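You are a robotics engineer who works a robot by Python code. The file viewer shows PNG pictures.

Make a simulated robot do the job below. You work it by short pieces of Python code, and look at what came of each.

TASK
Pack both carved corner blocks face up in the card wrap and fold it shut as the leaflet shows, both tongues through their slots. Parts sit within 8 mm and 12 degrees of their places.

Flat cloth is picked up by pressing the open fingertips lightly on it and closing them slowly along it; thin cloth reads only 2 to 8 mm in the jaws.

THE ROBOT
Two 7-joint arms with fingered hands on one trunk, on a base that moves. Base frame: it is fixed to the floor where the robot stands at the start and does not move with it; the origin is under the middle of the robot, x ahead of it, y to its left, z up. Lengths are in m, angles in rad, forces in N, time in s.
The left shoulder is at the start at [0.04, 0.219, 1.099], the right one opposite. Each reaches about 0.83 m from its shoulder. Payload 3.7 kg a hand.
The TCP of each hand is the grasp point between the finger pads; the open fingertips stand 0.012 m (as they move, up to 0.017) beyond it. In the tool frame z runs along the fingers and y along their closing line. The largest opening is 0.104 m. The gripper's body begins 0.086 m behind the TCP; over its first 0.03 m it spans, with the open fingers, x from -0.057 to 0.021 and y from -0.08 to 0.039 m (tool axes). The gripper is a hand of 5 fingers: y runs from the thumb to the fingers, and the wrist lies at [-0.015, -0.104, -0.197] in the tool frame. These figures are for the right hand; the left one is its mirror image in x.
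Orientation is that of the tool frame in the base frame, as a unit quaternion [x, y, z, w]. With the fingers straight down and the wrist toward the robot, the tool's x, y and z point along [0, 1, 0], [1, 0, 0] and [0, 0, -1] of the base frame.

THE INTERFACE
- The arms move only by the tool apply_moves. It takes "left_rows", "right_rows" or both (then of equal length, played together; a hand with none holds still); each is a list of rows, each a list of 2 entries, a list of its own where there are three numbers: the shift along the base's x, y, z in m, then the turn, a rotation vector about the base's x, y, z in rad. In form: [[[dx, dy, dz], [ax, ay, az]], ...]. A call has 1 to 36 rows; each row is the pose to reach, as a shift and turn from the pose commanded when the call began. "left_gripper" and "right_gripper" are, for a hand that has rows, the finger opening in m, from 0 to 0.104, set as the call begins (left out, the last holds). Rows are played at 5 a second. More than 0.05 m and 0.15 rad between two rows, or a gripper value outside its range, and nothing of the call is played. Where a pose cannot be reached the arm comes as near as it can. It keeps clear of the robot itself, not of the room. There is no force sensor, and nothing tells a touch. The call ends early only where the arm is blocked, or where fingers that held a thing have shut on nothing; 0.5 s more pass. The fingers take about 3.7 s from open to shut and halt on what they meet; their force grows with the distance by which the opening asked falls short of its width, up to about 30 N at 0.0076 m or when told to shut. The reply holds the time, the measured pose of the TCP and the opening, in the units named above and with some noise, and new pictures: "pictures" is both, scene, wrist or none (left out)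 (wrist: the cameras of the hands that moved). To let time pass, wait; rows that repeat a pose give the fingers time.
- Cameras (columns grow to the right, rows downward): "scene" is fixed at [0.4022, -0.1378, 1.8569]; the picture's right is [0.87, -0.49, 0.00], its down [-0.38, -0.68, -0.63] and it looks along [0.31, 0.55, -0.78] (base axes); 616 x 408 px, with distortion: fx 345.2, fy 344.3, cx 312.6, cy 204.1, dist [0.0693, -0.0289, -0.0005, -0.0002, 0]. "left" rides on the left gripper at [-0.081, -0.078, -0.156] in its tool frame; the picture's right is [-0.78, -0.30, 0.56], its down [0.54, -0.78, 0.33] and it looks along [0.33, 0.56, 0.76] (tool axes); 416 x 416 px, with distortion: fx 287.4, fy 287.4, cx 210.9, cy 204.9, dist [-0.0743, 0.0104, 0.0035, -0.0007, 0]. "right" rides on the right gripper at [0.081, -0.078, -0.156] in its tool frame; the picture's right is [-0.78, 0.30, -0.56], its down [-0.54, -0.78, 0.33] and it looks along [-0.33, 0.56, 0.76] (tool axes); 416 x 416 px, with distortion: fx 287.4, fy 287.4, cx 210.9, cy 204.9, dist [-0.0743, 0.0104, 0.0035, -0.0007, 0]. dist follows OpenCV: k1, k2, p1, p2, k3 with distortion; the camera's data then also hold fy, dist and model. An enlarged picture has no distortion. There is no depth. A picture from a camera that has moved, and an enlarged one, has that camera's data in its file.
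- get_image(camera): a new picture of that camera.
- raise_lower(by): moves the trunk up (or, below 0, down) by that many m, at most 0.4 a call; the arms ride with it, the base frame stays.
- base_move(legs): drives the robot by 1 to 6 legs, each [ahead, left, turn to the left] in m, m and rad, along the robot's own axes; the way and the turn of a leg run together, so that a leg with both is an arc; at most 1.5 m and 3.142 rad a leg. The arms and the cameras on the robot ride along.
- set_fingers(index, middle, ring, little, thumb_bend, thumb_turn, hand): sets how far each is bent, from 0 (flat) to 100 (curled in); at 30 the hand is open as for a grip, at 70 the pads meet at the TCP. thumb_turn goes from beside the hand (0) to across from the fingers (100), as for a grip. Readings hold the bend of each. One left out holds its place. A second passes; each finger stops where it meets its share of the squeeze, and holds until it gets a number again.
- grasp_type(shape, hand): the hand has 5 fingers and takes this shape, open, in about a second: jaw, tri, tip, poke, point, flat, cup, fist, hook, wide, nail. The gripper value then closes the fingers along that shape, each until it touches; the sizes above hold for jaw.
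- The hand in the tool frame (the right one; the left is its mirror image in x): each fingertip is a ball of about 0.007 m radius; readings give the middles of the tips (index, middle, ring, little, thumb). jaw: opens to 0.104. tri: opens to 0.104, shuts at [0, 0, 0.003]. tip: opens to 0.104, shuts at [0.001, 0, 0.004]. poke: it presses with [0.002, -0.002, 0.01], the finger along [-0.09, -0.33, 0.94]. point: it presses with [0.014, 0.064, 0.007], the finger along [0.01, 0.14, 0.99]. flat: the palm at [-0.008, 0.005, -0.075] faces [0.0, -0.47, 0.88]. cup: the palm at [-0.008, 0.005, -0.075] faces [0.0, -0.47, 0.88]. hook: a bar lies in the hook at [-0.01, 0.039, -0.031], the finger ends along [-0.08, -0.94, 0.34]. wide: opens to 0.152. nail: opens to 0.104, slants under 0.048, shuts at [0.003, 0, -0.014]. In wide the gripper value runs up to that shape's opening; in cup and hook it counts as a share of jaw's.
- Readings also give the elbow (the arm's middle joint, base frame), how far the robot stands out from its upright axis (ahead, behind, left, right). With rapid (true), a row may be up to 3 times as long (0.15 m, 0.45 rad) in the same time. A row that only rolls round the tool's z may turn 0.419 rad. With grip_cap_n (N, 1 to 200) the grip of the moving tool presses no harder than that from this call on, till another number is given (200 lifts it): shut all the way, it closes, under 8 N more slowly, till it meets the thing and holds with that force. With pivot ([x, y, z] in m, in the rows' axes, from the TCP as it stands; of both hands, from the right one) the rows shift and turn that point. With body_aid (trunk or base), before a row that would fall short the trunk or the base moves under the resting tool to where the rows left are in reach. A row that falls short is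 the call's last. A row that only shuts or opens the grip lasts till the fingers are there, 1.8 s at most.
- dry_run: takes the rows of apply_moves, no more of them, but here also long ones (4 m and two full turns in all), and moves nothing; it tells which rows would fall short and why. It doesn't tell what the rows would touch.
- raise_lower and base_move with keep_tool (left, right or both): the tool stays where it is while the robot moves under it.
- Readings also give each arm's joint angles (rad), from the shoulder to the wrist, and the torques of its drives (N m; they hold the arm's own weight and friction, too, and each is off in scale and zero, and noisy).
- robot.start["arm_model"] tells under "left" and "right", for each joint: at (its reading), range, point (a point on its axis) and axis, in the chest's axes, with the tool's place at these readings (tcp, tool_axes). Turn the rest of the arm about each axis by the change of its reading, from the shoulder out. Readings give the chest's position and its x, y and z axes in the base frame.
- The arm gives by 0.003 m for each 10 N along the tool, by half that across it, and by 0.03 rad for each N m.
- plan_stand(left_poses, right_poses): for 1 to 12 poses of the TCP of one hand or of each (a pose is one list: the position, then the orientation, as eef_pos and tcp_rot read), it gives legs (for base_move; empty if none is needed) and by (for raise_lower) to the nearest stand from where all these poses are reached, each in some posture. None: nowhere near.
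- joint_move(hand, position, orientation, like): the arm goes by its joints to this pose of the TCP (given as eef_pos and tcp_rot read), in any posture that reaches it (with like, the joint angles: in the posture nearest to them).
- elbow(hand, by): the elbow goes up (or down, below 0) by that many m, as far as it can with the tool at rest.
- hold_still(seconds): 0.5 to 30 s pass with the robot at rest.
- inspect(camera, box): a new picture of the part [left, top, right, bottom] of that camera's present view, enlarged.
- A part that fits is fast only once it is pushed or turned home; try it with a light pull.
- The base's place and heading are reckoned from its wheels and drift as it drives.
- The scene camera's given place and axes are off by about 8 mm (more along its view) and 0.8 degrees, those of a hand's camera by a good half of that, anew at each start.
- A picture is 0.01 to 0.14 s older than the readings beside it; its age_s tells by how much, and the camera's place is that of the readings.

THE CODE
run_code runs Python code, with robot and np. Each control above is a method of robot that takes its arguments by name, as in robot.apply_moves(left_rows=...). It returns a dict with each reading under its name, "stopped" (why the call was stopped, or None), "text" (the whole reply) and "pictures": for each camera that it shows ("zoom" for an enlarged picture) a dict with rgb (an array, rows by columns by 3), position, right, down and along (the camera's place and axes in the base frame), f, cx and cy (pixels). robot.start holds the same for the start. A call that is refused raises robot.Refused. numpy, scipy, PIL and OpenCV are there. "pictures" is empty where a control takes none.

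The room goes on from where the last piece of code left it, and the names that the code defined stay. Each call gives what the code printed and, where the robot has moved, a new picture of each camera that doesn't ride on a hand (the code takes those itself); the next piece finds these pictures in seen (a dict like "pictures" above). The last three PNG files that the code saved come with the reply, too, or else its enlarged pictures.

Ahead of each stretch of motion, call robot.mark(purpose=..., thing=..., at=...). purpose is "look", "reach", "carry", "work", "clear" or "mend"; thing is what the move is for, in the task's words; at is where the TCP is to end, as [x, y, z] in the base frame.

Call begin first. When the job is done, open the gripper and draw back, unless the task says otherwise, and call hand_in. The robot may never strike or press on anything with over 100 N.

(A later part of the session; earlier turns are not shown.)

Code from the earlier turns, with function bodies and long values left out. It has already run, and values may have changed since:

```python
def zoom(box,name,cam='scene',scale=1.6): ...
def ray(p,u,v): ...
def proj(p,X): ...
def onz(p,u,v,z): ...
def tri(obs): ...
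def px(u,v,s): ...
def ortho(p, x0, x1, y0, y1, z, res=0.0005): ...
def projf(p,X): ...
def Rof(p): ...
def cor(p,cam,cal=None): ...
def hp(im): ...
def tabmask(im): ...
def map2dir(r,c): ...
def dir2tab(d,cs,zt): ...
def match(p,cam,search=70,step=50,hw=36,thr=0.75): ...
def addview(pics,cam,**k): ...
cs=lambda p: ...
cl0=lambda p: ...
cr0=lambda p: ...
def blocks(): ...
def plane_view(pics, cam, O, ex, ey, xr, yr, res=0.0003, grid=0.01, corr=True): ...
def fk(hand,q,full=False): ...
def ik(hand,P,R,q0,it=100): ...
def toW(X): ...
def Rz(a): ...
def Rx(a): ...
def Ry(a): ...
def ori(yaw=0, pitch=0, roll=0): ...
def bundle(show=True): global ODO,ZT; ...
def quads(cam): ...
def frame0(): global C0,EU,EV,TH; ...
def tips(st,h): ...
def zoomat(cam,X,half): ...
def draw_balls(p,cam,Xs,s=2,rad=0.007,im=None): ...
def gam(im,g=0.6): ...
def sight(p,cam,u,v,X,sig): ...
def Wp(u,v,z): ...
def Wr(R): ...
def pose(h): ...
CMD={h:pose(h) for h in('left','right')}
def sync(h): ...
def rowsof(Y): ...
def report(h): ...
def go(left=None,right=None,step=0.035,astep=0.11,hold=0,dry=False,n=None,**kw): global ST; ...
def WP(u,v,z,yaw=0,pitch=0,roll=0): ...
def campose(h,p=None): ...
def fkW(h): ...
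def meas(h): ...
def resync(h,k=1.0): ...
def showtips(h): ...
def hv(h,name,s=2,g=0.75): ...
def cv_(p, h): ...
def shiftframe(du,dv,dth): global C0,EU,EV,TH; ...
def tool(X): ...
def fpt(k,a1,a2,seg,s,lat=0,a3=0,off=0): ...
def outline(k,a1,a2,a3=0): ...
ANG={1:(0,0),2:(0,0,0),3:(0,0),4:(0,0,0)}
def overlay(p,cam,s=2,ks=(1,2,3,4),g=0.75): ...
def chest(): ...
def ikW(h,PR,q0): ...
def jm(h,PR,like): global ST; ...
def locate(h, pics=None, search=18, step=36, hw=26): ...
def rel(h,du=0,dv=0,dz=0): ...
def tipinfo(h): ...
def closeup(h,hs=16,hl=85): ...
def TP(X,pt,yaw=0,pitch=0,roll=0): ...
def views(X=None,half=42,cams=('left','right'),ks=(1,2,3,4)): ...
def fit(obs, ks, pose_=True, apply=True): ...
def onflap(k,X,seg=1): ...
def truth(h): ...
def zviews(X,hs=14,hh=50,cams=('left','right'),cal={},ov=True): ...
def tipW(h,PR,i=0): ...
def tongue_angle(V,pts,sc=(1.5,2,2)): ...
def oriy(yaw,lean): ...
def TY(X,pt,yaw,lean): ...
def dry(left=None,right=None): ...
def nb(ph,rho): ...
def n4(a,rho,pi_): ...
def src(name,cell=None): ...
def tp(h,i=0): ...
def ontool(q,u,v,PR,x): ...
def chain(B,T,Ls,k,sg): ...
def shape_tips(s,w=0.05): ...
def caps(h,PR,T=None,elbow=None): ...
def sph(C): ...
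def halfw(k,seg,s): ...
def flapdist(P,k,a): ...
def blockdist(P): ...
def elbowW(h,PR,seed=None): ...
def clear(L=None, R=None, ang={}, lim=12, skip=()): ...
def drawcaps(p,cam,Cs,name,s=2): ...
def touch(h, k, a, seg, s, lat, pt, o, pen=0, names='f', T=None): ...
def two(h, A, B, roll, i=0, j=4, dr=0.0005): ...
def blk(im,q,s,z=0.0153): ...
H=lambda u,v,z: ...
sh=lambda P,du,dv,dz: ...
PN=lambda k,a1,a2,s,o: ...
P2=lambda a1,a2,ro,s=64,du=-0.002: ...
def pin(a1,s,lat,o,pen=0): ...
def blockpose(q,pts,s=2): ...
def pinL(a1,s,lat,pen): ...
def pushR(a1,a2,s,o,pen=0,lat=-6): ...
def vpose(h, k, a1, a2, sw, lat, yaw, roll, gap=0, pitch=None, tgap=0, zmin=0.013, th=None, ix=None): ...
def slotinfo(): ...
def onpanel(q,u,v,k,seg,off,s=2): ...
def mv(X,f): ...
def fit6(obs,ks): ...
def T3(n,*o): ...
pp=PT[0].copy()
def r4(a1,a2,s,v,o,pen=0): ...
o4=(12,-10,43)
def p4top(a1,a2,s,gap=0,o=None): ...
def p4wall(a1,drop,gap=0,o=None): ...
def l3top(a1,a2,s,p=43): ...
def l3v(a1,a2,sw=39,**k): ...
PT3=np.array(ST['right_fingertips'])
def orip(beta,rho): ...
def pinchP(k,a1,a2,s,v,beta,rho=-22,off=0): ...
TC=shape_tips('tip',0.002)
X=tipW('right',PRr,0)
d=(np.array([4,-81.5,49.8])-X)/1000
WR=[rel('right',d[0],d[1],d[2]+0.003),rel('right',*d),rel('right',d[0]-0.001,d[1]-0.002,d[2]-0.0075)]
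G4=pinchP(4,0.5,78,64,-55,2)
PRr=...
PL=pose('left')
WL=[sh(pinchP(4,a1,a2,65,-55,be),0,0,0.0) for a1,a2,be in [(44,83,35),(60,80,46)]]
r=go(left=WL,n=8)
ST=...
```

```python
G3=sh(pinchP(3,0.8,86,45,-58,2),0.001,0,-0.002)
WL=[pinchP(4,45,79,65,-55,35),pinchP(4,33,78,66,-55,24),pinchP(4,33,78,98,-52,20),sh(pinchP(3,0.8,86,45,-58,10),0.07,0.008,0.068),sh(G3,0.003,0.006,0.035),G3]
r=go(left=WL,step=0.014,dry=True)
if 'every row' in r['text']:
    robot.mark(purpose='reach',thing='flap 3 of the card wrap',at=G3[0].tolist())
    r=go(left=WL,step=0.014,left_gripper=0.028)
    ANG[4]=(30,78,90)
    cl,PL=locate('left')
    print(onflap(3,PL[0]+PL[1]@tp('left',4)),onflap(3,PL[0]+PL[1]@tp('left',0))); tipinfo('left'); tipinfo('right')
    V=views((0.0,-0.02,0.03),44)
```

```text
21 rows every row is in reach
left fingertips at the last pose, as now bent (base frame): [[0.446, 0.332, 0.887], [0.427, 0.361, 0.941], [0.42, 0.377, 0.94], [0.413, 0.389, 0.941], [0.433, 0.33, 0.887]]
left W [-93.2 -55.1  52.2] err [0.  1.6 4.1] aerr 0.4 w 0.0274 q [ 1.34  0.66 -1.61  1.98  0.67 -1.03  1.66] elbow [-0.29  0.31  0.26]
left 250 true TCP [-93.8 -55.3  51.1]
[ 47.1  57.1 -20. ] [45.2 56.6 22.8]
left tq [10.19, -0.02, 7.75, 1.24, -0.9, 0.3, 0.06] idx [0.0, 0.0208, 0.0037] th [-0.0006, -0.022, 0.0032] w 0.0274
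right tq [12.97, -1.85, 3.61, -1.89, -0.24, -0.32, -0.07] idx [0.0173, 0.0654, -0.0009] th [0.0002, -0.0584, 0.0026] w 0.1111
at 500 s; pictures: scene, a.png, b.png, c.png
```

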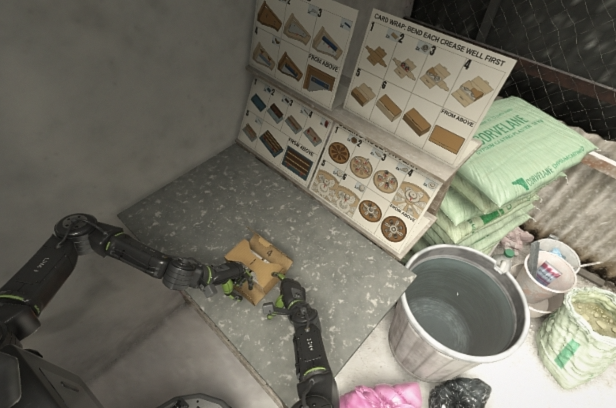

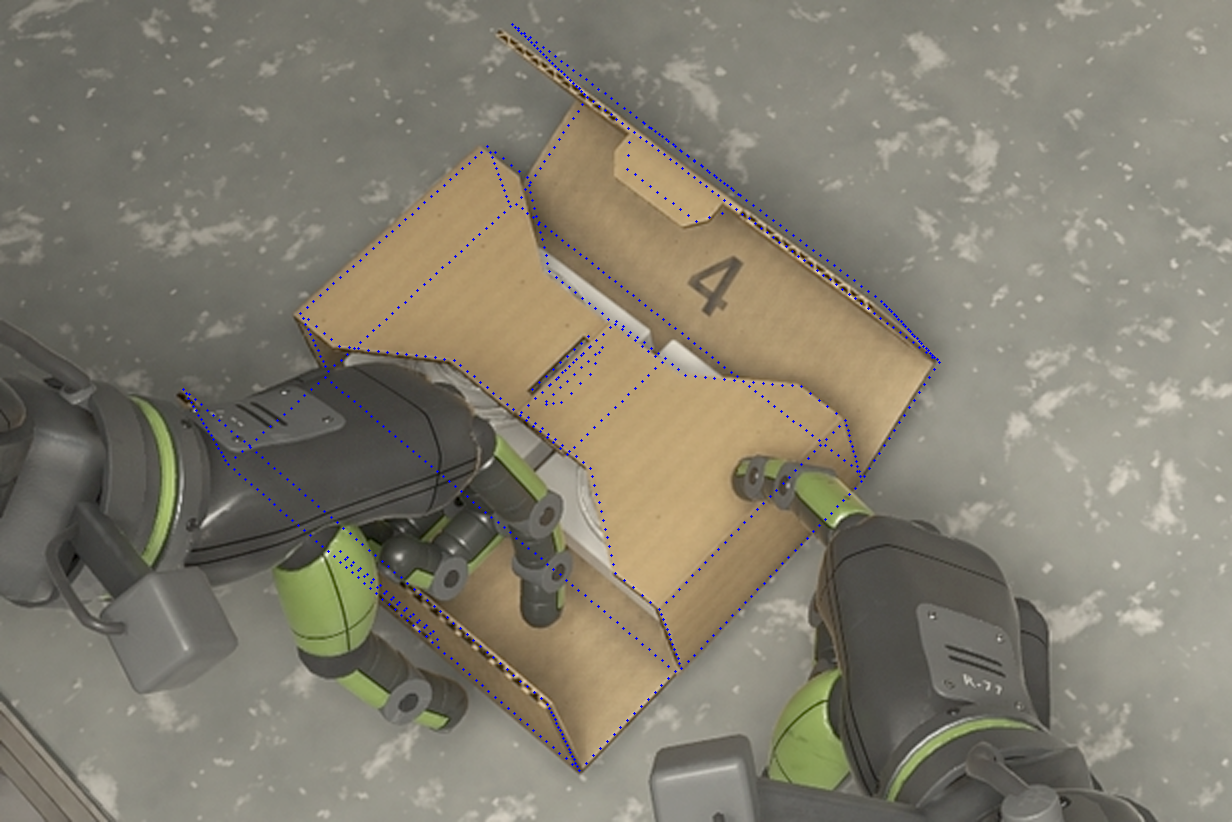

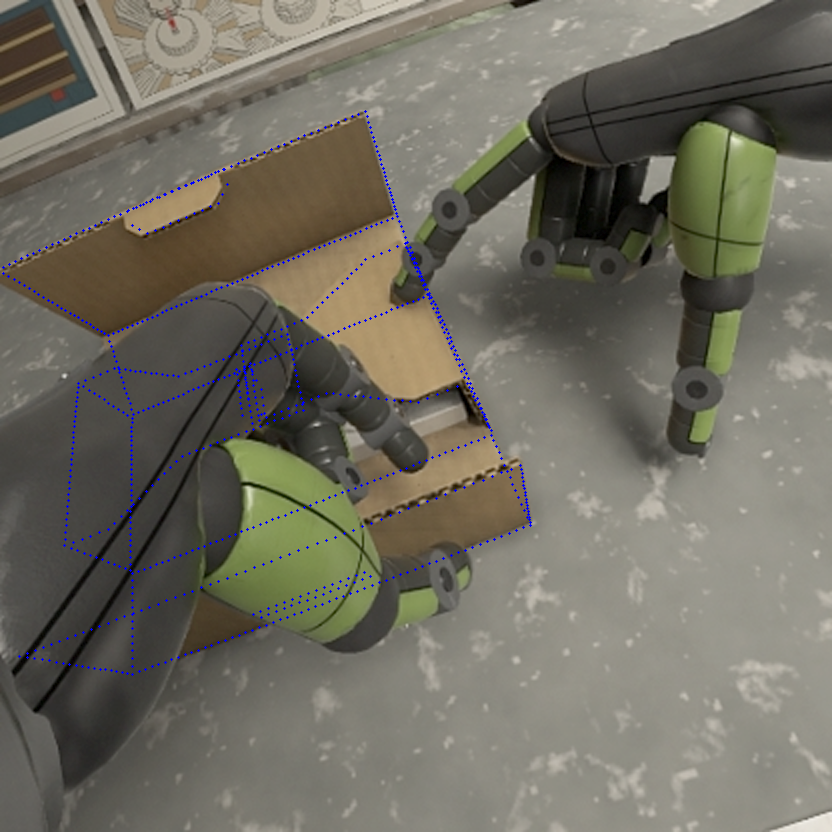

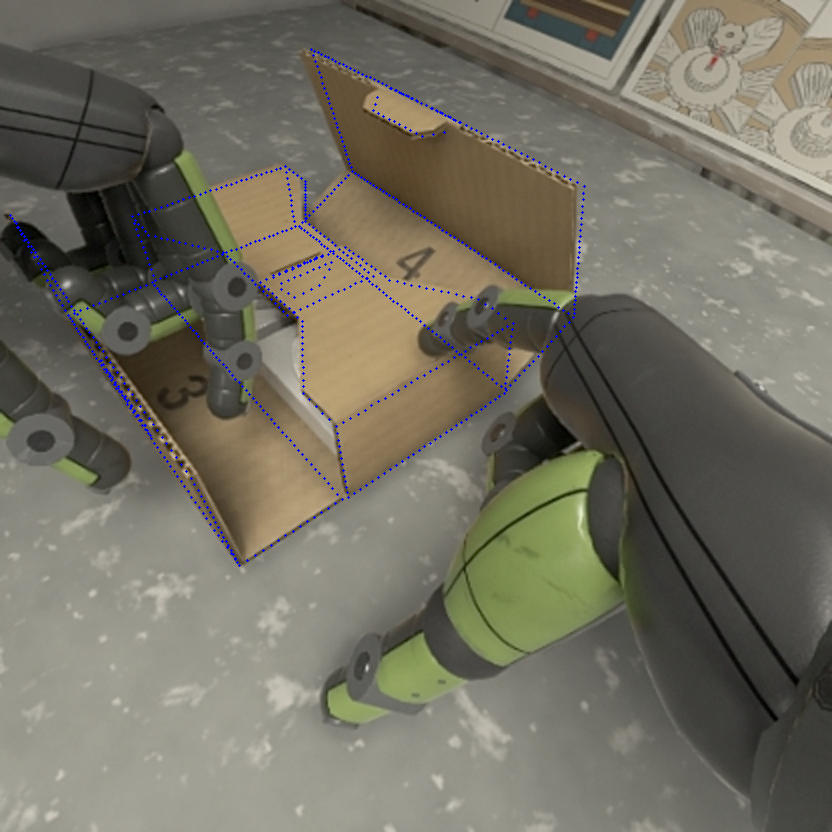

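```python
ANG[4]=(31,79,90)
SQ=[(9,92,-9),(30,90,-21),(48,86,-28),(62,82,-31)]
WL=[sh(pinchP(3,a1,a2,46,-58,be),0.002,0,-0.001) for a1,a2,be in SQ]
clear((WL[-1],TC),(CMD['right'],PT3),{3:SQ[-1][:2]},16)
r=go(left=WL,n=14,dry=True)
if 'every row' in r['text']:
    robot.mark(purpose='work',thing='base crease of flap 3 of the card wrap',at=WL[-1][0].tolist())
    r=go(left=[CMD['left']],n=1,left_gripper=0.0,grip_cap_n=8)
    if ST['left_width']<0.006 and not r['stopped']:
        r=go(left=WL[:2],n=8)
        ANG[3]=(30,90)
        V=views((0.0,-0.02,0.03),44); tipinfo('left'); tipinfo('right')
```

```text
L-F2: f02 14 | L-F3: f01 8,f02 2,f11 8,f12 10,f21 8,f22 10,f30 15,f31 11,f32 13,t2 -4 | L-F4: f10 8,palm 11,f20 11 | R-table: t2 15 | R-F2: f01 9,f02 -5 | hands f01/f02 21
14 rows every row is in reach
left fingertips at the last pose, as now bent (base frame): [[0.519, 0.36, 0.897], [0.511, 0.386, 0.948], [0.504, 0.403, 0.95], [0.499, 0.415, 0.954], [0.485, 0.348, 0.92]]
left W [-93.  -55.1  52. ] err [0.1 1.7 3.9] aerr 0.4 w 0.0003 q [ 1.34  0.66 -1.61  1.98  0.67 -1.03  1.66] elbow [-0.3   0.31  0.26]
left W [-61. -54.  70.] err [-2.   2.2  4.5] aerr 0.7 w 0.0 q [ 1.47  0.51 -1.57  1.54  1.39 -1.11  1.22] elbow [-0.27  0.27  0.29]
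left tq [13.98, 0.38, 10.05, -0.23, -0.74, 1.52, 0.14] idx [-0.0014, 0.0021, 0.0028] th [0.0001, -0.0122, 0.0028] w 0.0
right tq [10.6, -1.94, 2.74, -0.07, -0.45, 0.16, -0.19] idx [0.018, 0.069, -0.0036] th [0.0002, -0.0584, 0.0026] w 0.1151
at 503 s; pictures: scene, a.png, b.png, c.png
```

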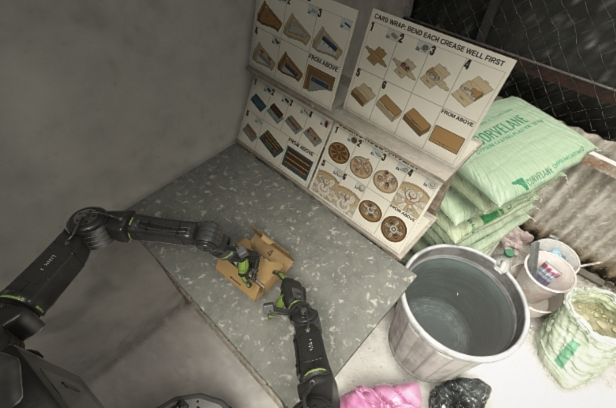

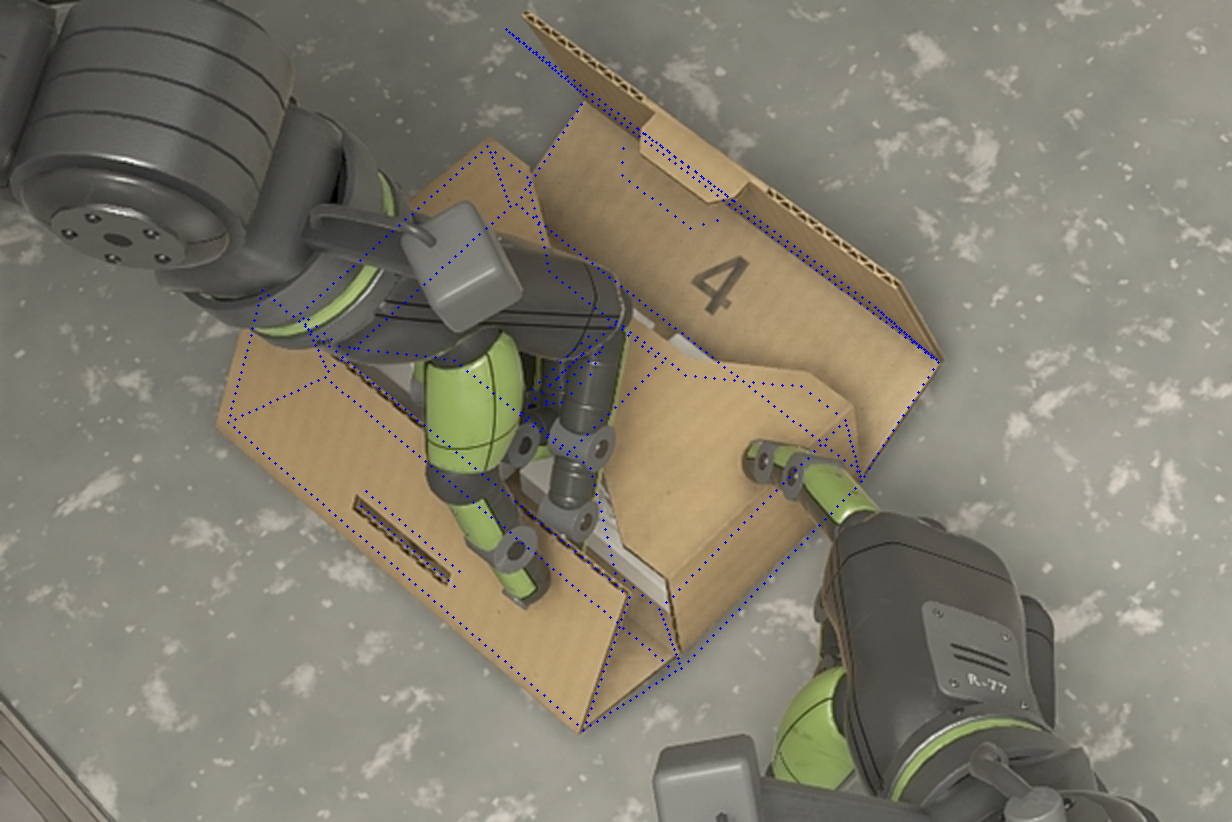

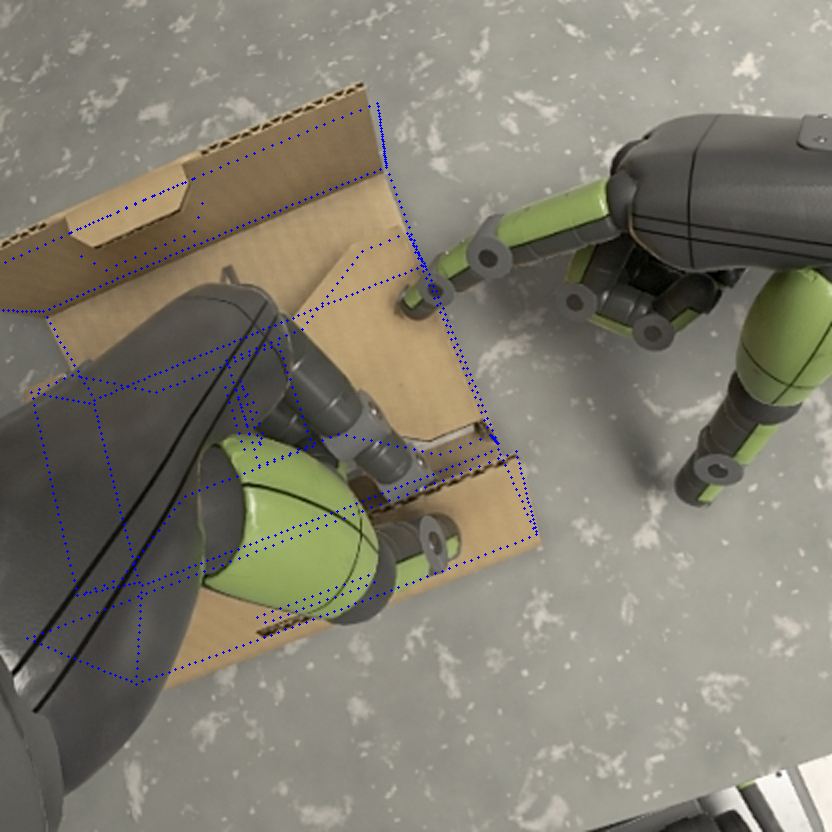

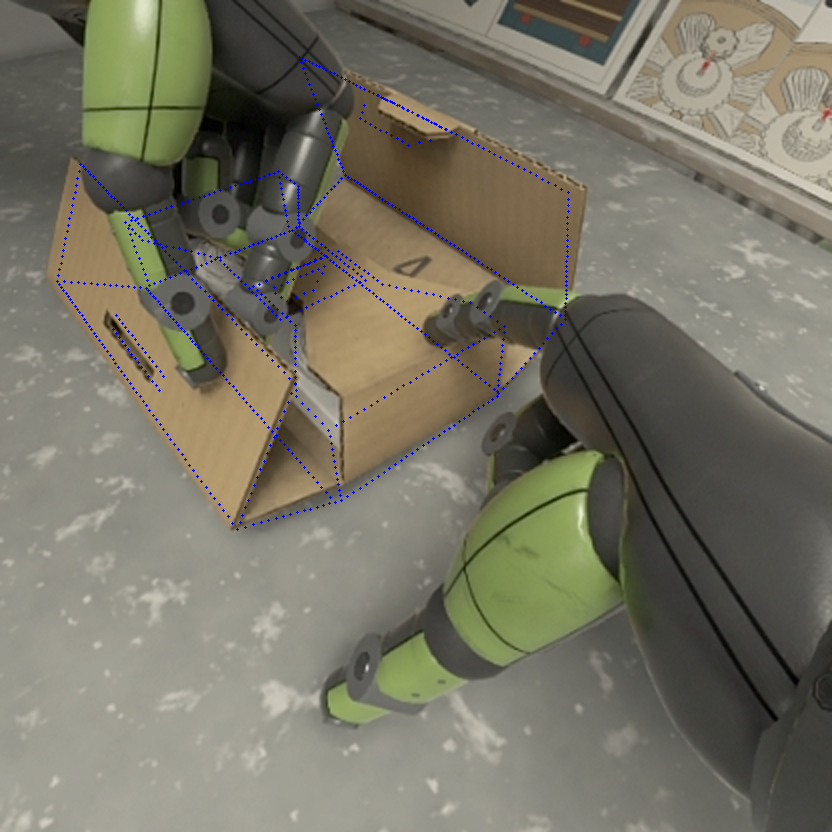

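```python
cl,PL=locate('left'); cr,PRr=locate('right')
qs=cor(V['scene'],'scene'); ql=cor(V['left'],'left',cl); qr=cor(V['right'],'right',cr)
OB=[(qs,2,668,581,2,1,0,-45.4,-1),(qs,2,853,407,2,1,0,45.4,-1),(qs,2,680,654,2,0,0,-45.4,0),(qs,2,862,477,2,0,0,45.4,0),(qs,2,492,138,1,1,0,-45.4,-1),
(qs,2,627,592,3,1,59.4,88.4,0),(qs,2,582,733,3,1,0,88.4,0),(qs,2,216,424,3,1,0,-88.4,0),(qs,2,524,13,4,1,78.2,88.4,0),(qs,2,900,284,4,1,78.2,-88.4,0),(qs,2,943,361,4,1,0,-88.4,0),
(ql,2,538,547,3,1,0,88.4,-1),(ql,2,517,457,3,1,59.4,88.4,0),(ql,2,364,85,4,1,78.2,-88.4,0),
(qr,2,294,375,3,1,59.4,88.4,0),(qr,2,235,528,3,1,0,88.4,0),(qr,2,47,274,3,1,0,-88.4,0),(qr,2,341,398,2,1,0,-45.4,-1),(qr,2,344,482,2,0,0,-45.4,0),(qr,2,586,186,4,1,78.2,-88.4,0)]
x=fit6(OB,[2,3,4])
print(tipW('left',PL,4),tipW('left',PL,0),tipW('right',PRr,0))
```

```text
left 186 true TCP [-61.4 -55.   69.2]
right 214 true TCP [ -41.  -125.4   33.1]
shift [-0.4  0.   6.5] rx,ry,rz [0.2 6.6 0.6] {2: [96.8, 83.5, 90.0], 3: [14.3, 100.4], 4: [31.4, 78.5, 90.0]} res [0.1 0.5 0.6 0.7 0.4 0.7 1.4 0.5 0.4 0.8 0.6 1.5 0.3 0.5 0.3 1.2 0.6 0.5 0.5 0.6]
[-73.7 -56.   71.3] [-60.2 -57.4  66.5] [  9.5 -79.3  53.5]
at 503 s; pictures: 1976_zoom.png, 1977_zoom.png, 1978_zoom.png
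```

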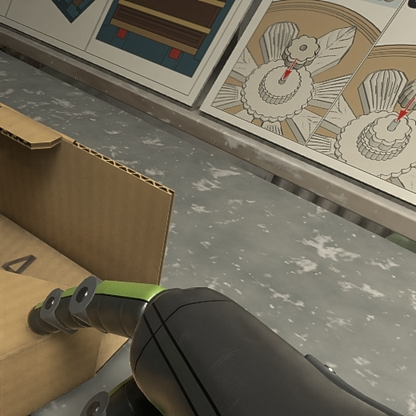

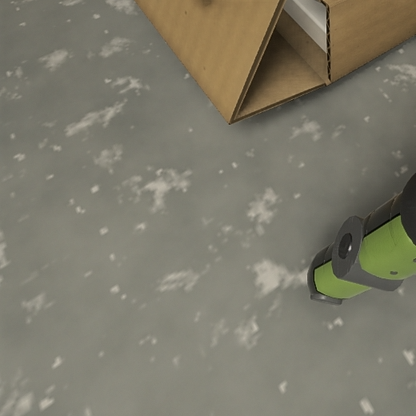

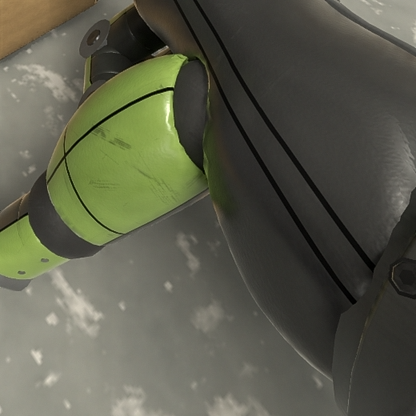

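```python
r=go(left=[sh(WL[2],0,0,0.0),sh(WL[3],0.001,0,0.0)],right=[rel('right',-0.003,-0.0005,-0.004),rel('right',-0.004,-0.0005,-0.004)],n=9)
ANG[3]=(60,83)
V=views((0.0,-0.02,0.03),44); tipinfo('left'); tipinfo('right')
```

```text
left W [-27.8 -53.1  72.2] err [-2.7  2.8  2.5] aerr 0.6 w 0.0 q [ 1.46  0.36 -1.51  1.16  1.6  -1.25  0.97] elbow [-0.25  0.22  0.29]
right W [ -43.9 -127.3   28.3] err [ 3.7 -3.4  2.6] aerr 1.3 w 0.1201 q [ 1.71  0.55 -2.3   1.5   0.11  0.21  2.26] elbow [-0.26 -0.46  0.34]
left tq [15.22, 0.34, 8.58, 0.28, -0.35, 2.09, 0.27] idx [-0.0022, 0.0002, 0.0033] th [0.0003, -0.0144, 0.0033] w 0.0
right tq [13.13, -3.09, 3.94, 0.22, -0.25, 0.8, -0.14] idx [0.017, 0.0749, -0.0063] th [0.0002, -0.0584, 0.0026] w 0.1201
at 506 s; pictures: scene, a.png, b.png, c.png
```

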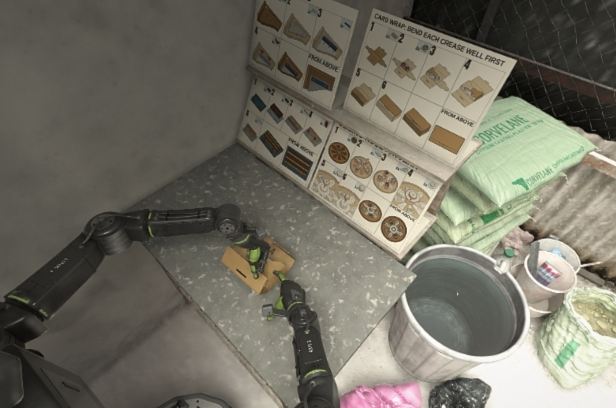

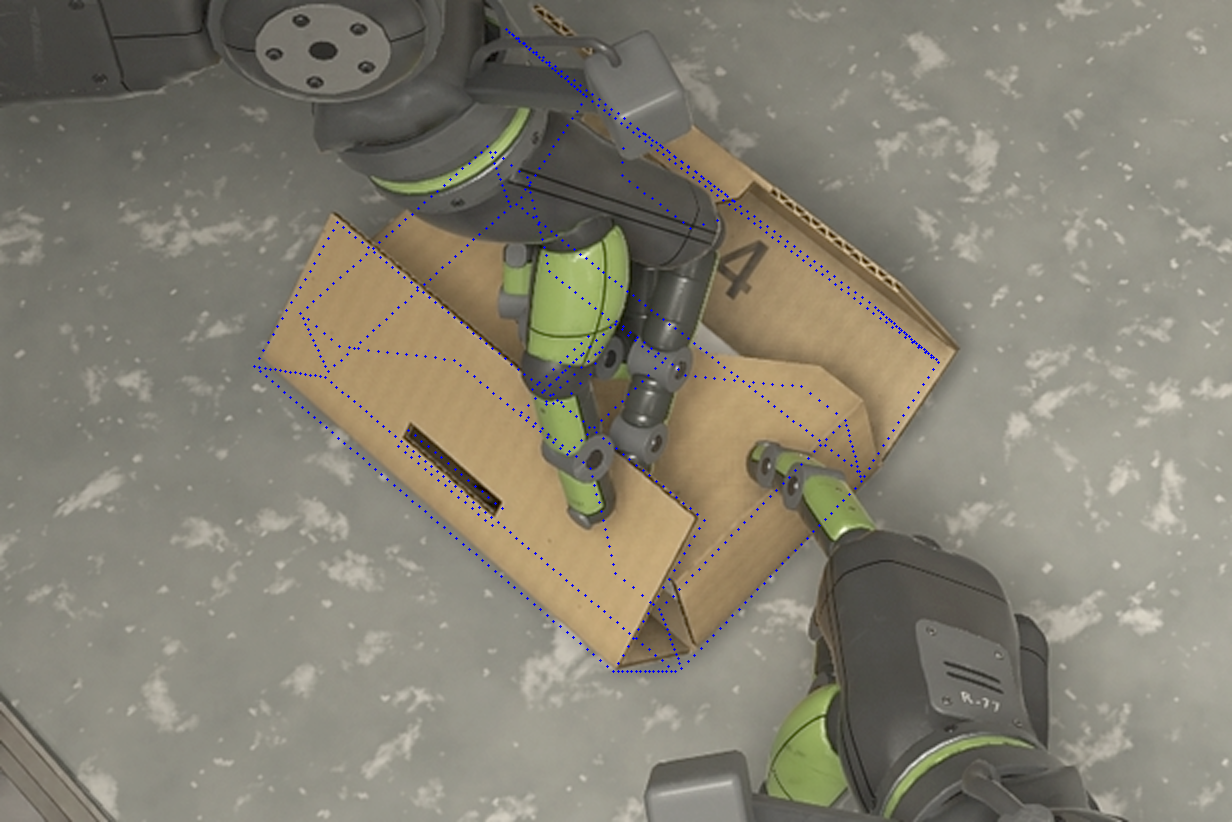

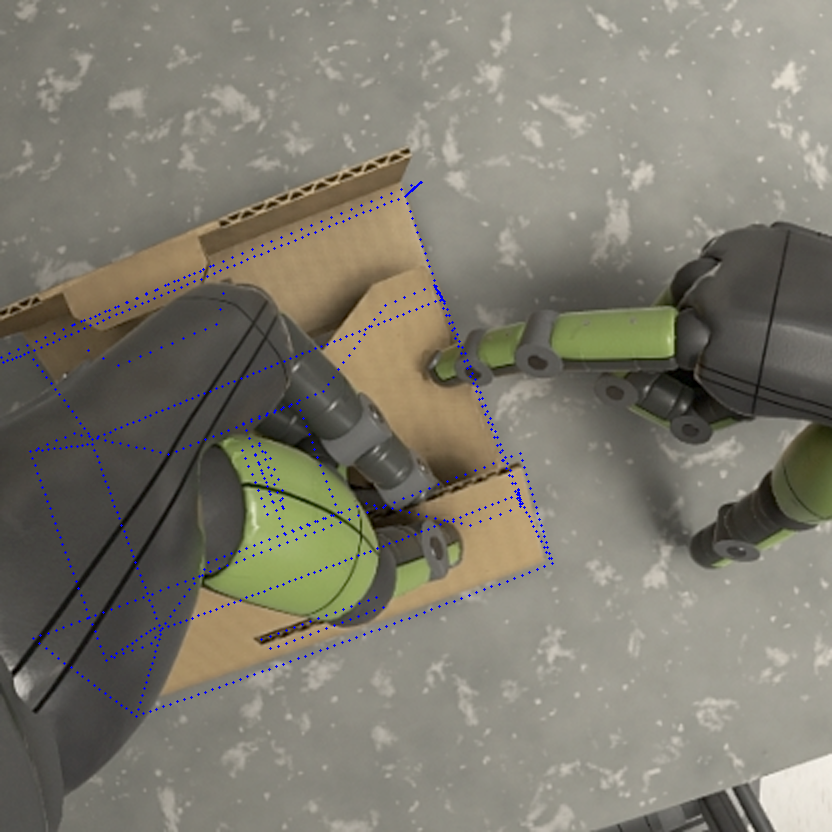

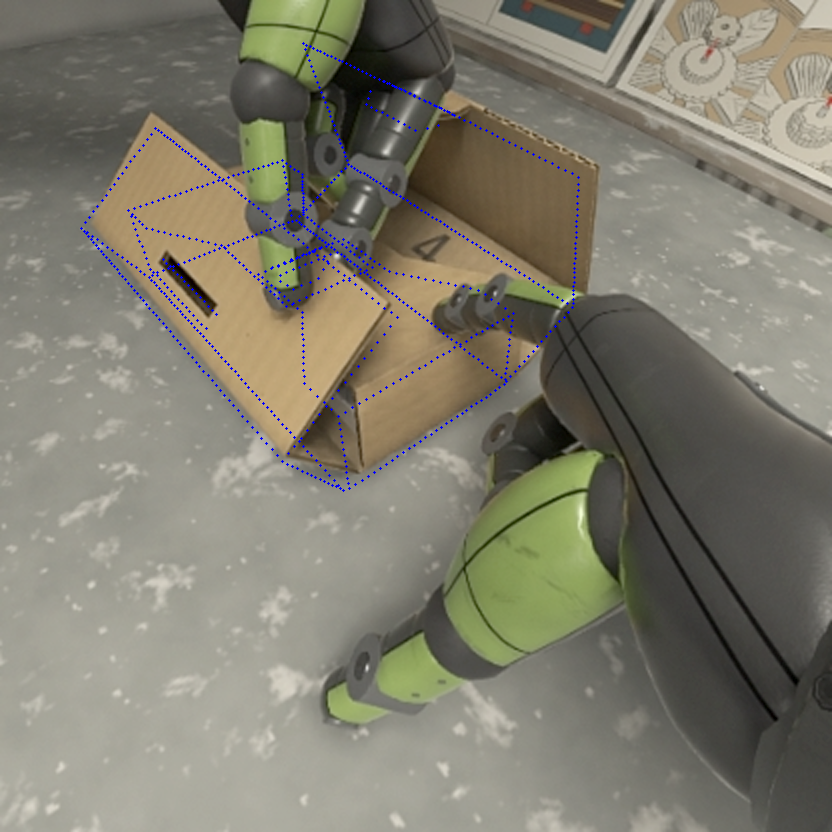

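```python
qs=cor(V['scene'],'scene'); ql=cor(V['left'],'left',cl); qr=cor(V['right'],'right',cr)
OB=[(qs,2,672,579,2,1,0,-45.4,-1),(qs,2,864,397,2,1,0,45.4,-1),(qs,2,695,650,2,0,0,-45.4,0),(qs,2,879,468,2,0,0,45.4,0),
(qs,2,696,517,3,1,59.4,88.4,0),(qs,2,617,668,3,1,0,88.4,0),(qs,2,262,361,3,1,0,-88.4,0),(qs,2,333,212,3,1,59.4,-88.4,0),(qs,2,535,5,4,1,78.2,88.4,0),(qs,2,900,285,4,1,78.2,-88.4,0),(qs,2,960,349,4,1,0,-88.4,0),
(ql,2,550,558,3,1,0,88.4,-1),(ql,2,521,465,3,1,59.4,88.4,0),(ql,2,409,152,4,1,78.2,-88.4,0),
(qr,2,388,305,3,1,59.4,88.4,0),(qr,2,286,455,3,1,0,88.4,0),(qr,2,89,221,3,1,0,-88.4,0),(qr,2,152,113,3,1,59.4,-88.4,0),(qr,2,356,391,2,1,0,-45.4,-1),(qr,2,362,472,2,0,0,-45.4,0),(qr,2,598,166,4,1,78.2,-88.4,0)]
x=fit6(OB,[2,3,4])
print(tipW('left',pose('left'),4),tipW('left',pose('left'),0),tipW('right',pose('right'),0))
```

```text
shift [ 8.3 -0.6  3.1] rx,ry,rz [ 0.   2.  -0.6] {2: [98.4, 87.7, 90.0], 3: [49.9, 83.8], 4: [31.8, 77.9, 90.0]} res [0.5 1.2 1.1 0.7 0.1 0.9 1.6 0.8 0.6 0.3 1.5 2.7 1.3 0.6 1.4 0.8 1.1 0.6 0.3 1.2 1.3]
[-41.7 -54.1  77.1] [-28.8 -56.4  70.2] [ 13.  -80.5  50.9]
at 506 s; pictures: none, as the robot has not moved
```

```python
r=go(left=[rel('left',0.007,0,-0.002)],n=3)
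if not r['stopped']: ST=robot.hold_still(seconds=6)
shiftframe(0.008,-0.0006,-0.6); ANG[3]=(57,82); ANG[4]=(31.5,78.3,90)
V=views((0.0,-0.02,0.03),44); tipinfo('left'); tipinfo('right')
```

```text
left W [-20.  -53.8  70.7] err [-1.7  2.4  3. ] aerr 1.0 w 0.0 q [ 1.46  0.33 -1.5   1.1   1.61 -1.25  0.94] elbow [-0.25  0.22  0.28]
frame [0.5184 0.4181 0.8385] 18.99536190427127
left tq [15.01, 0.39, 7.95, 0.14, -0.29, 1.49, 0.13] idx [-0.0022, 0.0002, 0.0033] th [0.0003, -0.0144, 0.0033] w 0.0
right tq [12.42, -2.3, 3.65, 0.23, -0.34, 0.37, -0.08] idx [0.0134, 0.0759, -0.0065] th [0.0002, -0.0584, 0.0026] w 0.1207
at 513 s; pictures: scene, a.png, b.png, c.png
```

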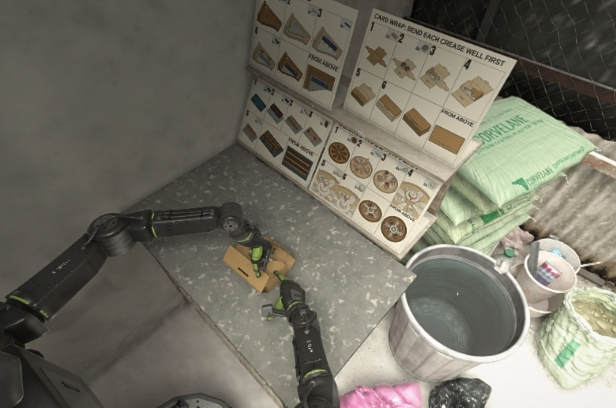

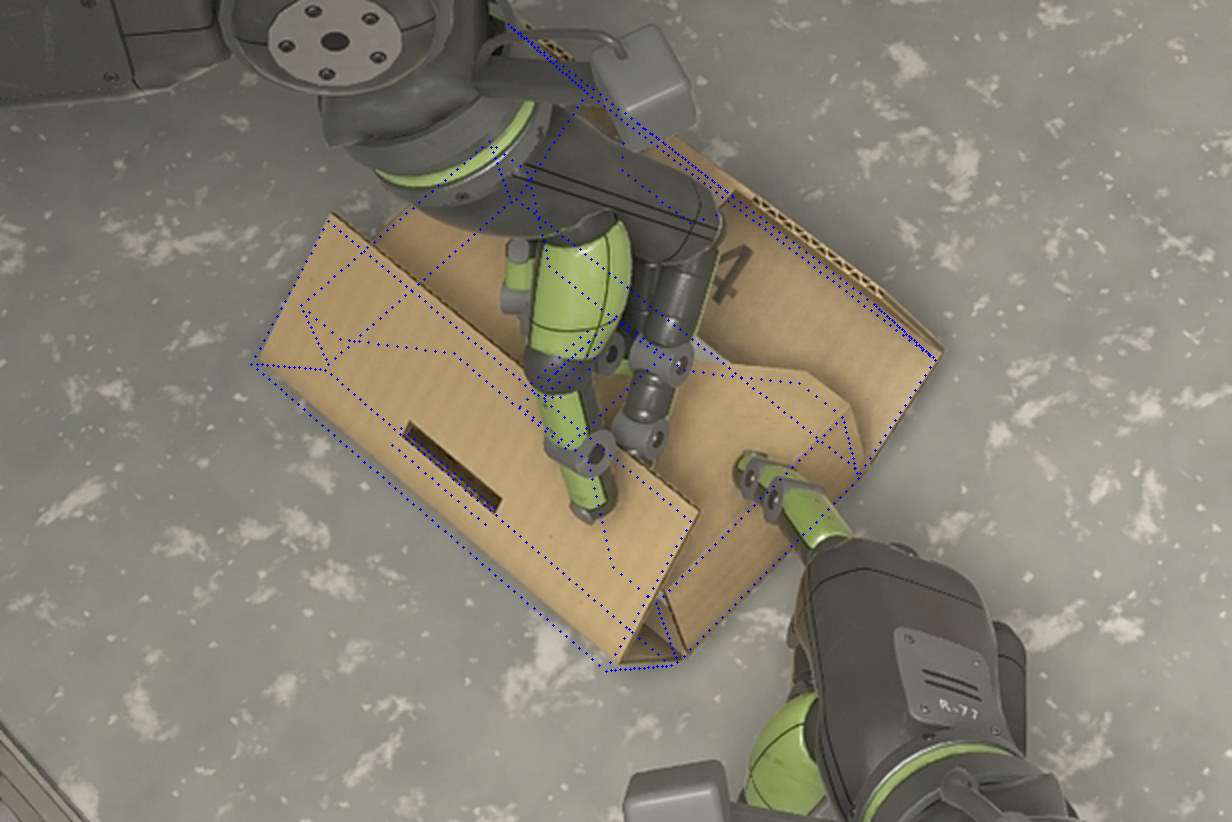

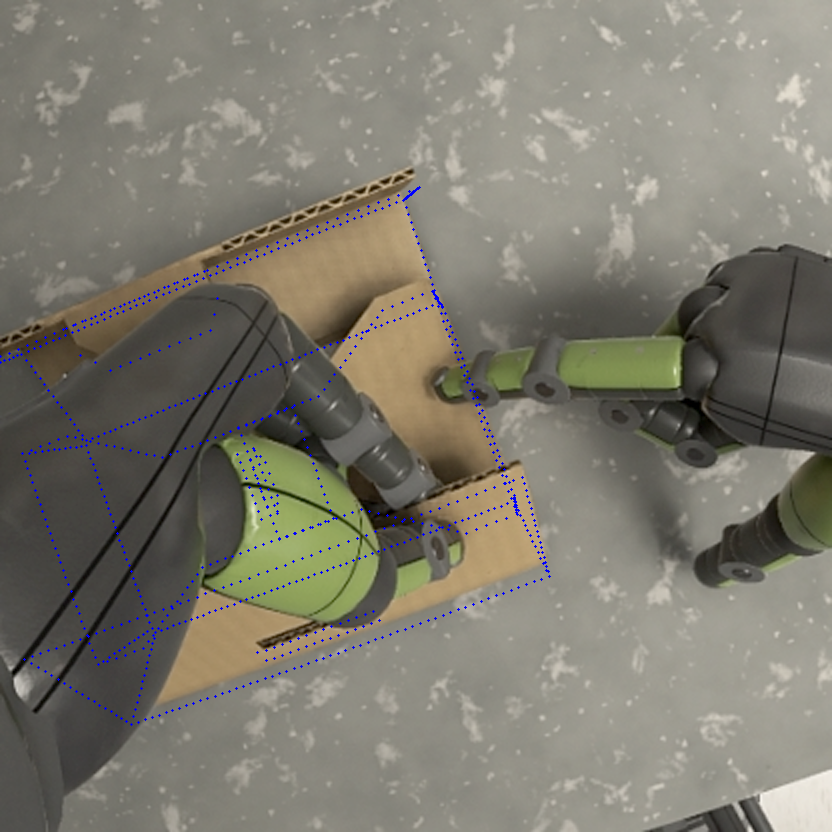

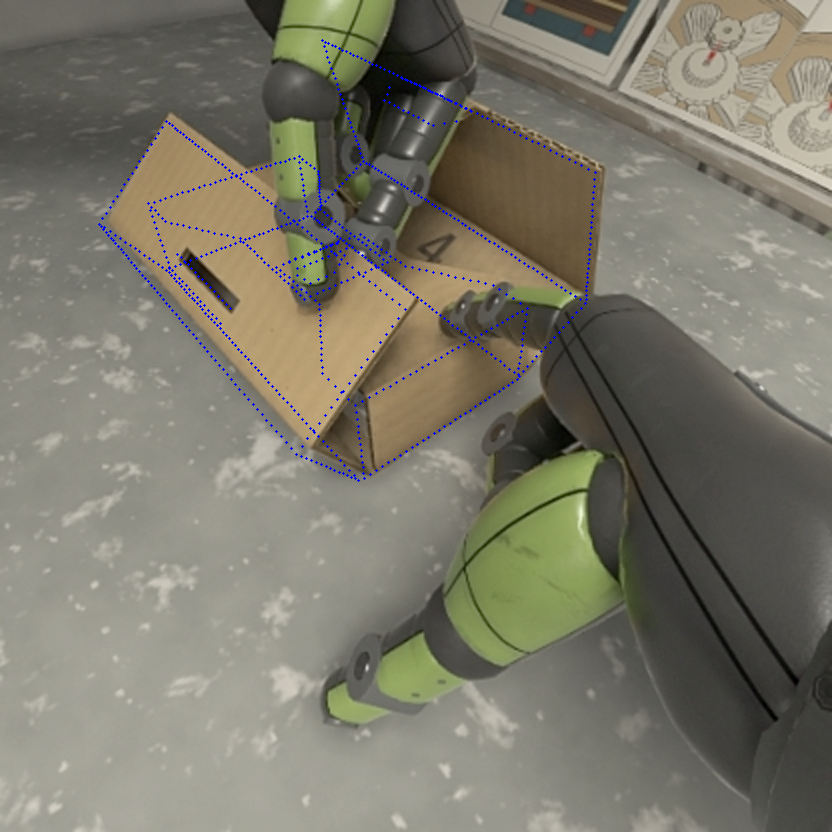

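```python
WL=[sh(pinchP(3,45,85,46,-58,-26),-0.001,0,-0.001),sh(pinchP(3,31,86,47,-58,-18),-0.004,0,0),sh(pinchP(3,31,86,80,-54,-14),-0.006,0,0)]
robot.mark(purpose='clear',thing='flap 3 of the card wrap',at=WL[-1][0].tolist())
r=go(left=WL,right=[rel('right',0.002,0,0.002),rel('right',0.004,0,0.005)],n=11,left_gripper=0.024)
ANG[3]=(29,86)
V=views((0.0,-0.02,0.03),44); tipinfo('left'); tipinfo('right')
```

```text
left W [-52.  -49.8 101.8] err [1.5 3.5 2.9] aerr 0.8 w 0.0236 q [ 1.52  0.54 -1.55  1.6   1.32 -1.09  1.25] elbow [-0.28  0.28  0.31]
right W [ -46.8 -124.3   33. ] err [ 2.5 -0.7  2.3] aerr 1.1 w 0.1159 q [ 1.73  0.54 -2.31  1.48  0.11  0.24  2.27] elbow [-0.26 -0.46  0.35]
left tq [11.62, -0.15, 7.74, 0.59, -0.34, 0.65, 0.05] idx [-0.0001, 0.0186, 0.0039] th [0.0003, -0.0214, 0.0027] w 0.0236
right tq [13.25, -1.88, 3.2, -1.08, -0.31, 0.15, -0.06] idx [0.0128, 0.0717, -0.0035] th [-0.0001, -0.0606, 0.0016] w 0.1159
at 515 s; pictures: scene, a.png, b.png, c.png
```

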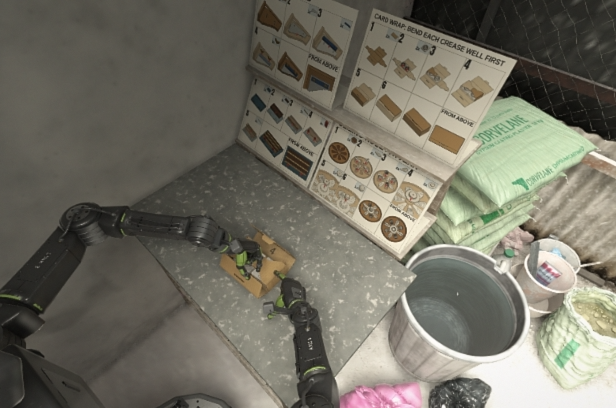

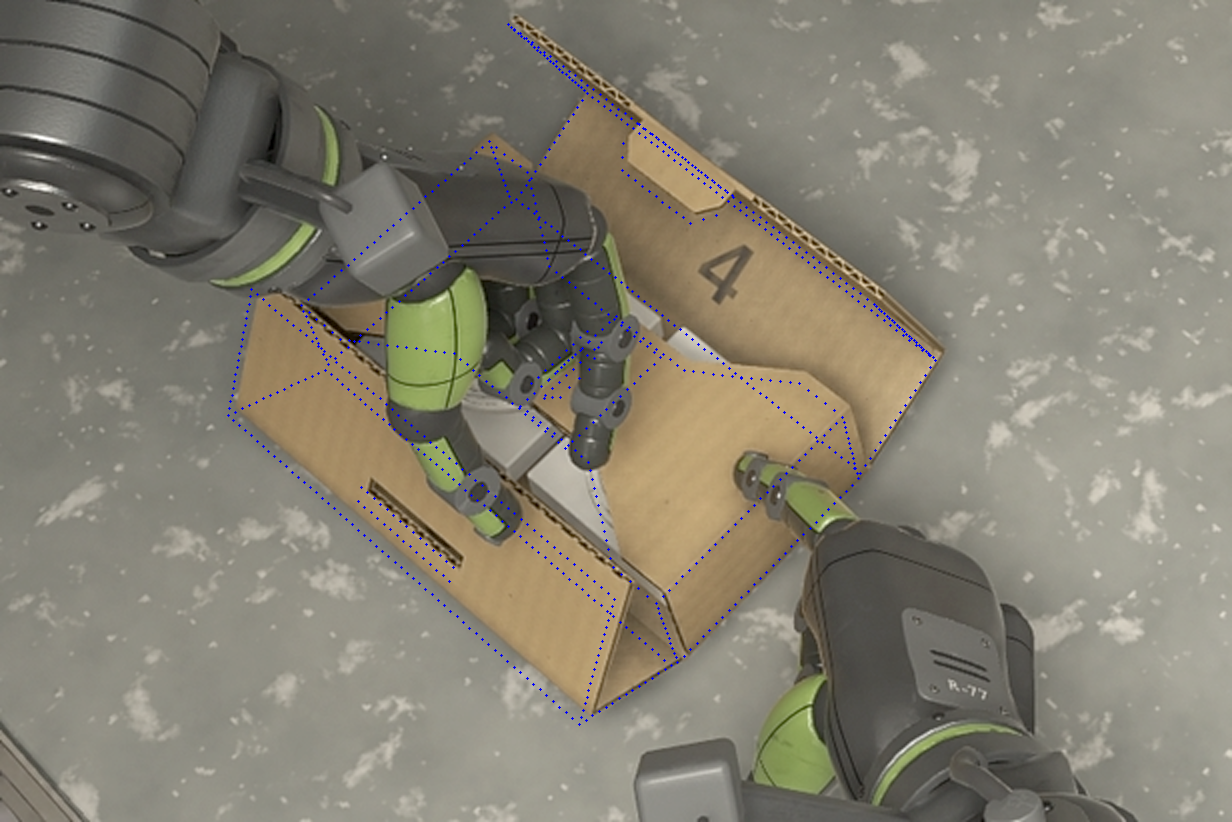

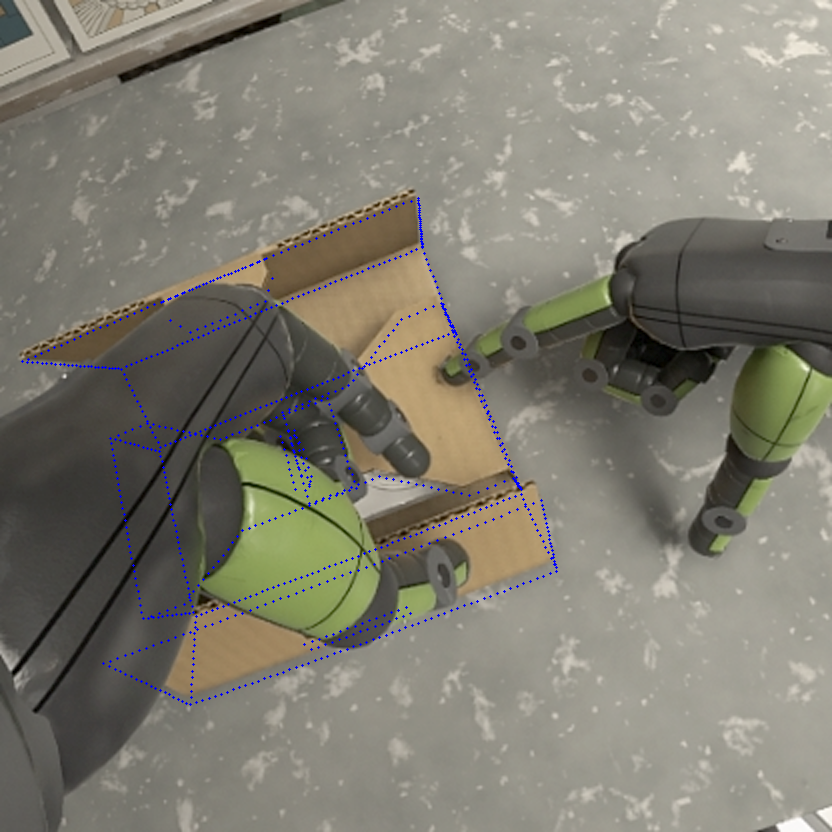

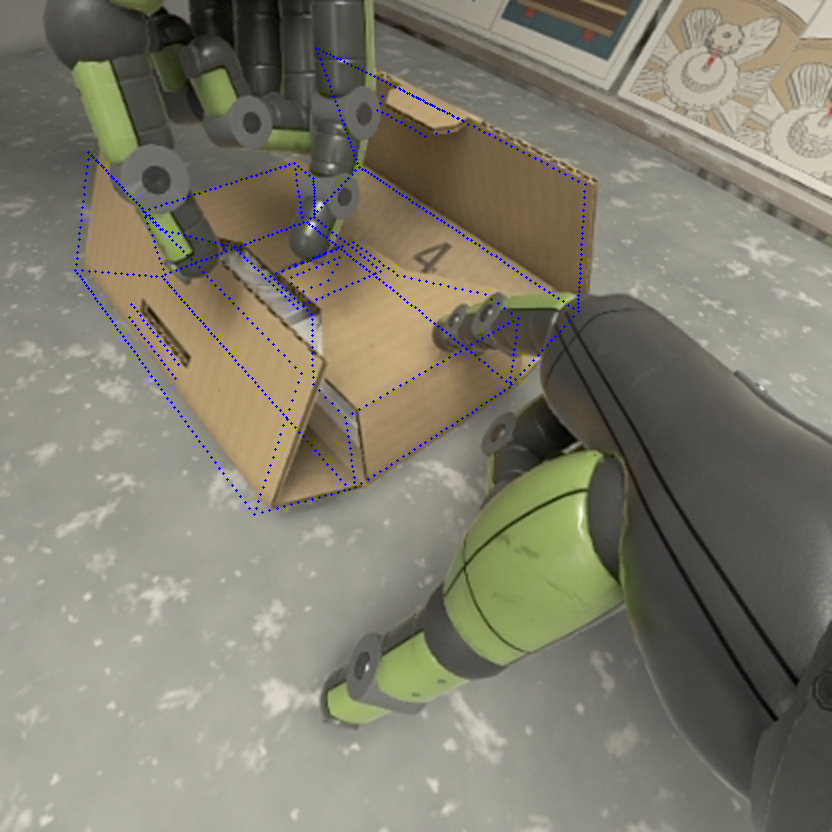

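```python
o3=(-12,33,-14)
WL=[WP(-0.075,-0.053,0.108,-4,5,-20),WP(-0.092,-0.056,0.100,-10,26,-15)]
WR=[rel('right',0.003,0.001,0.008),rel('right',0.012,-0.012,0.018),TP([0.055,-0.120,0.058],pp,20,-4,39),TP([0.104,-0.118,0.042],pp,*o4)]
for w in WR[1:]: clear(None,(w,PT3),{},12)
r=go(left=WL,right=WR,n=12,dry=True)
if 'every row' in r['text']:
    robot.mark(purpose='reach',thing='flaps 3 and 4 of the card wrap',at=p4wall(31.5,4)[0].tolist())
    r=go(left=WL,right=WR,n=12,left_gripper=0.104,grip_cap_n=25)
    if not r['stopped']:
        ST=robot.set_fingers(index=12,middle=12,ring=12,little=12,hand='left'); print(ST['stopped'],ST['left_fingertips'],ST['left_bend'])
    V=views((0.0,0.0,0.03),44); tipinfo('left'); tipinfo('right')
```

```text
12 rows every row is in reach
left fingertips at the last pose, as now bent (base frame): [[0.468, 0.342, 0.946], [0.423, 0.352, 0.979], [0.413, 0.369, 0.981], [0.408, 0.38, 0.983], [0.432, 0.332, 0.93]]
right fingertips at the last pose, as now bent (base frame): [[0.662, 0.341, 0.88], [0.636, 0.254, 0.914], [0.643, 0.239, 0.907], [0.65, 0.23, 0.902], [0.562, 0.256, 0.884]]
left W [-90.4 -54.7 104.4] err [1.  1.8 4.4] aerr 0.7 w 0.0919 q [ 1.35  0.67 -1.66  2.15  0.19 -1.17  1.77] elbow [-0.31  0.31  0.26]
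right W [  47.6 -149.6   38.6] err [ 1.6 -1.1 -1.7] aerr 0.2 w 0.1063 q [ 1.65  0.32 -2.42  0.89  0.2   0.63  2.68] elbow [-0.24 -0.4   0.33]
None [[-0.0094, 0.0811, -0.0097], [0.0098, 0.0104, -0.0212], [0.0257, 0.0027, -0.0274], [0.0382, -0.0001, -0.0392], [0.0, -0.0587, 0.0018]] [12.0, 76.0, 79.0, 81.0, 34.0, 97.0]
left tq [9.81, 0.86, 7.48, 1.49, -1.24, -0.02, 0.06] idx [-0.0094, 0.0811, -0.0097] th [0.0, -0.0587, 0.0018] w 0.1267
right tq [19.24, -0.83, 4.75, -3.84, 0.42, -0.09, -0.01] idx [0.0097, 0.0616, 0.0016] th [-0.0001, -0.0606, 0.0016] w 0.1063
at 519 s; pictures: scene, a.png, b.png, c.png
```

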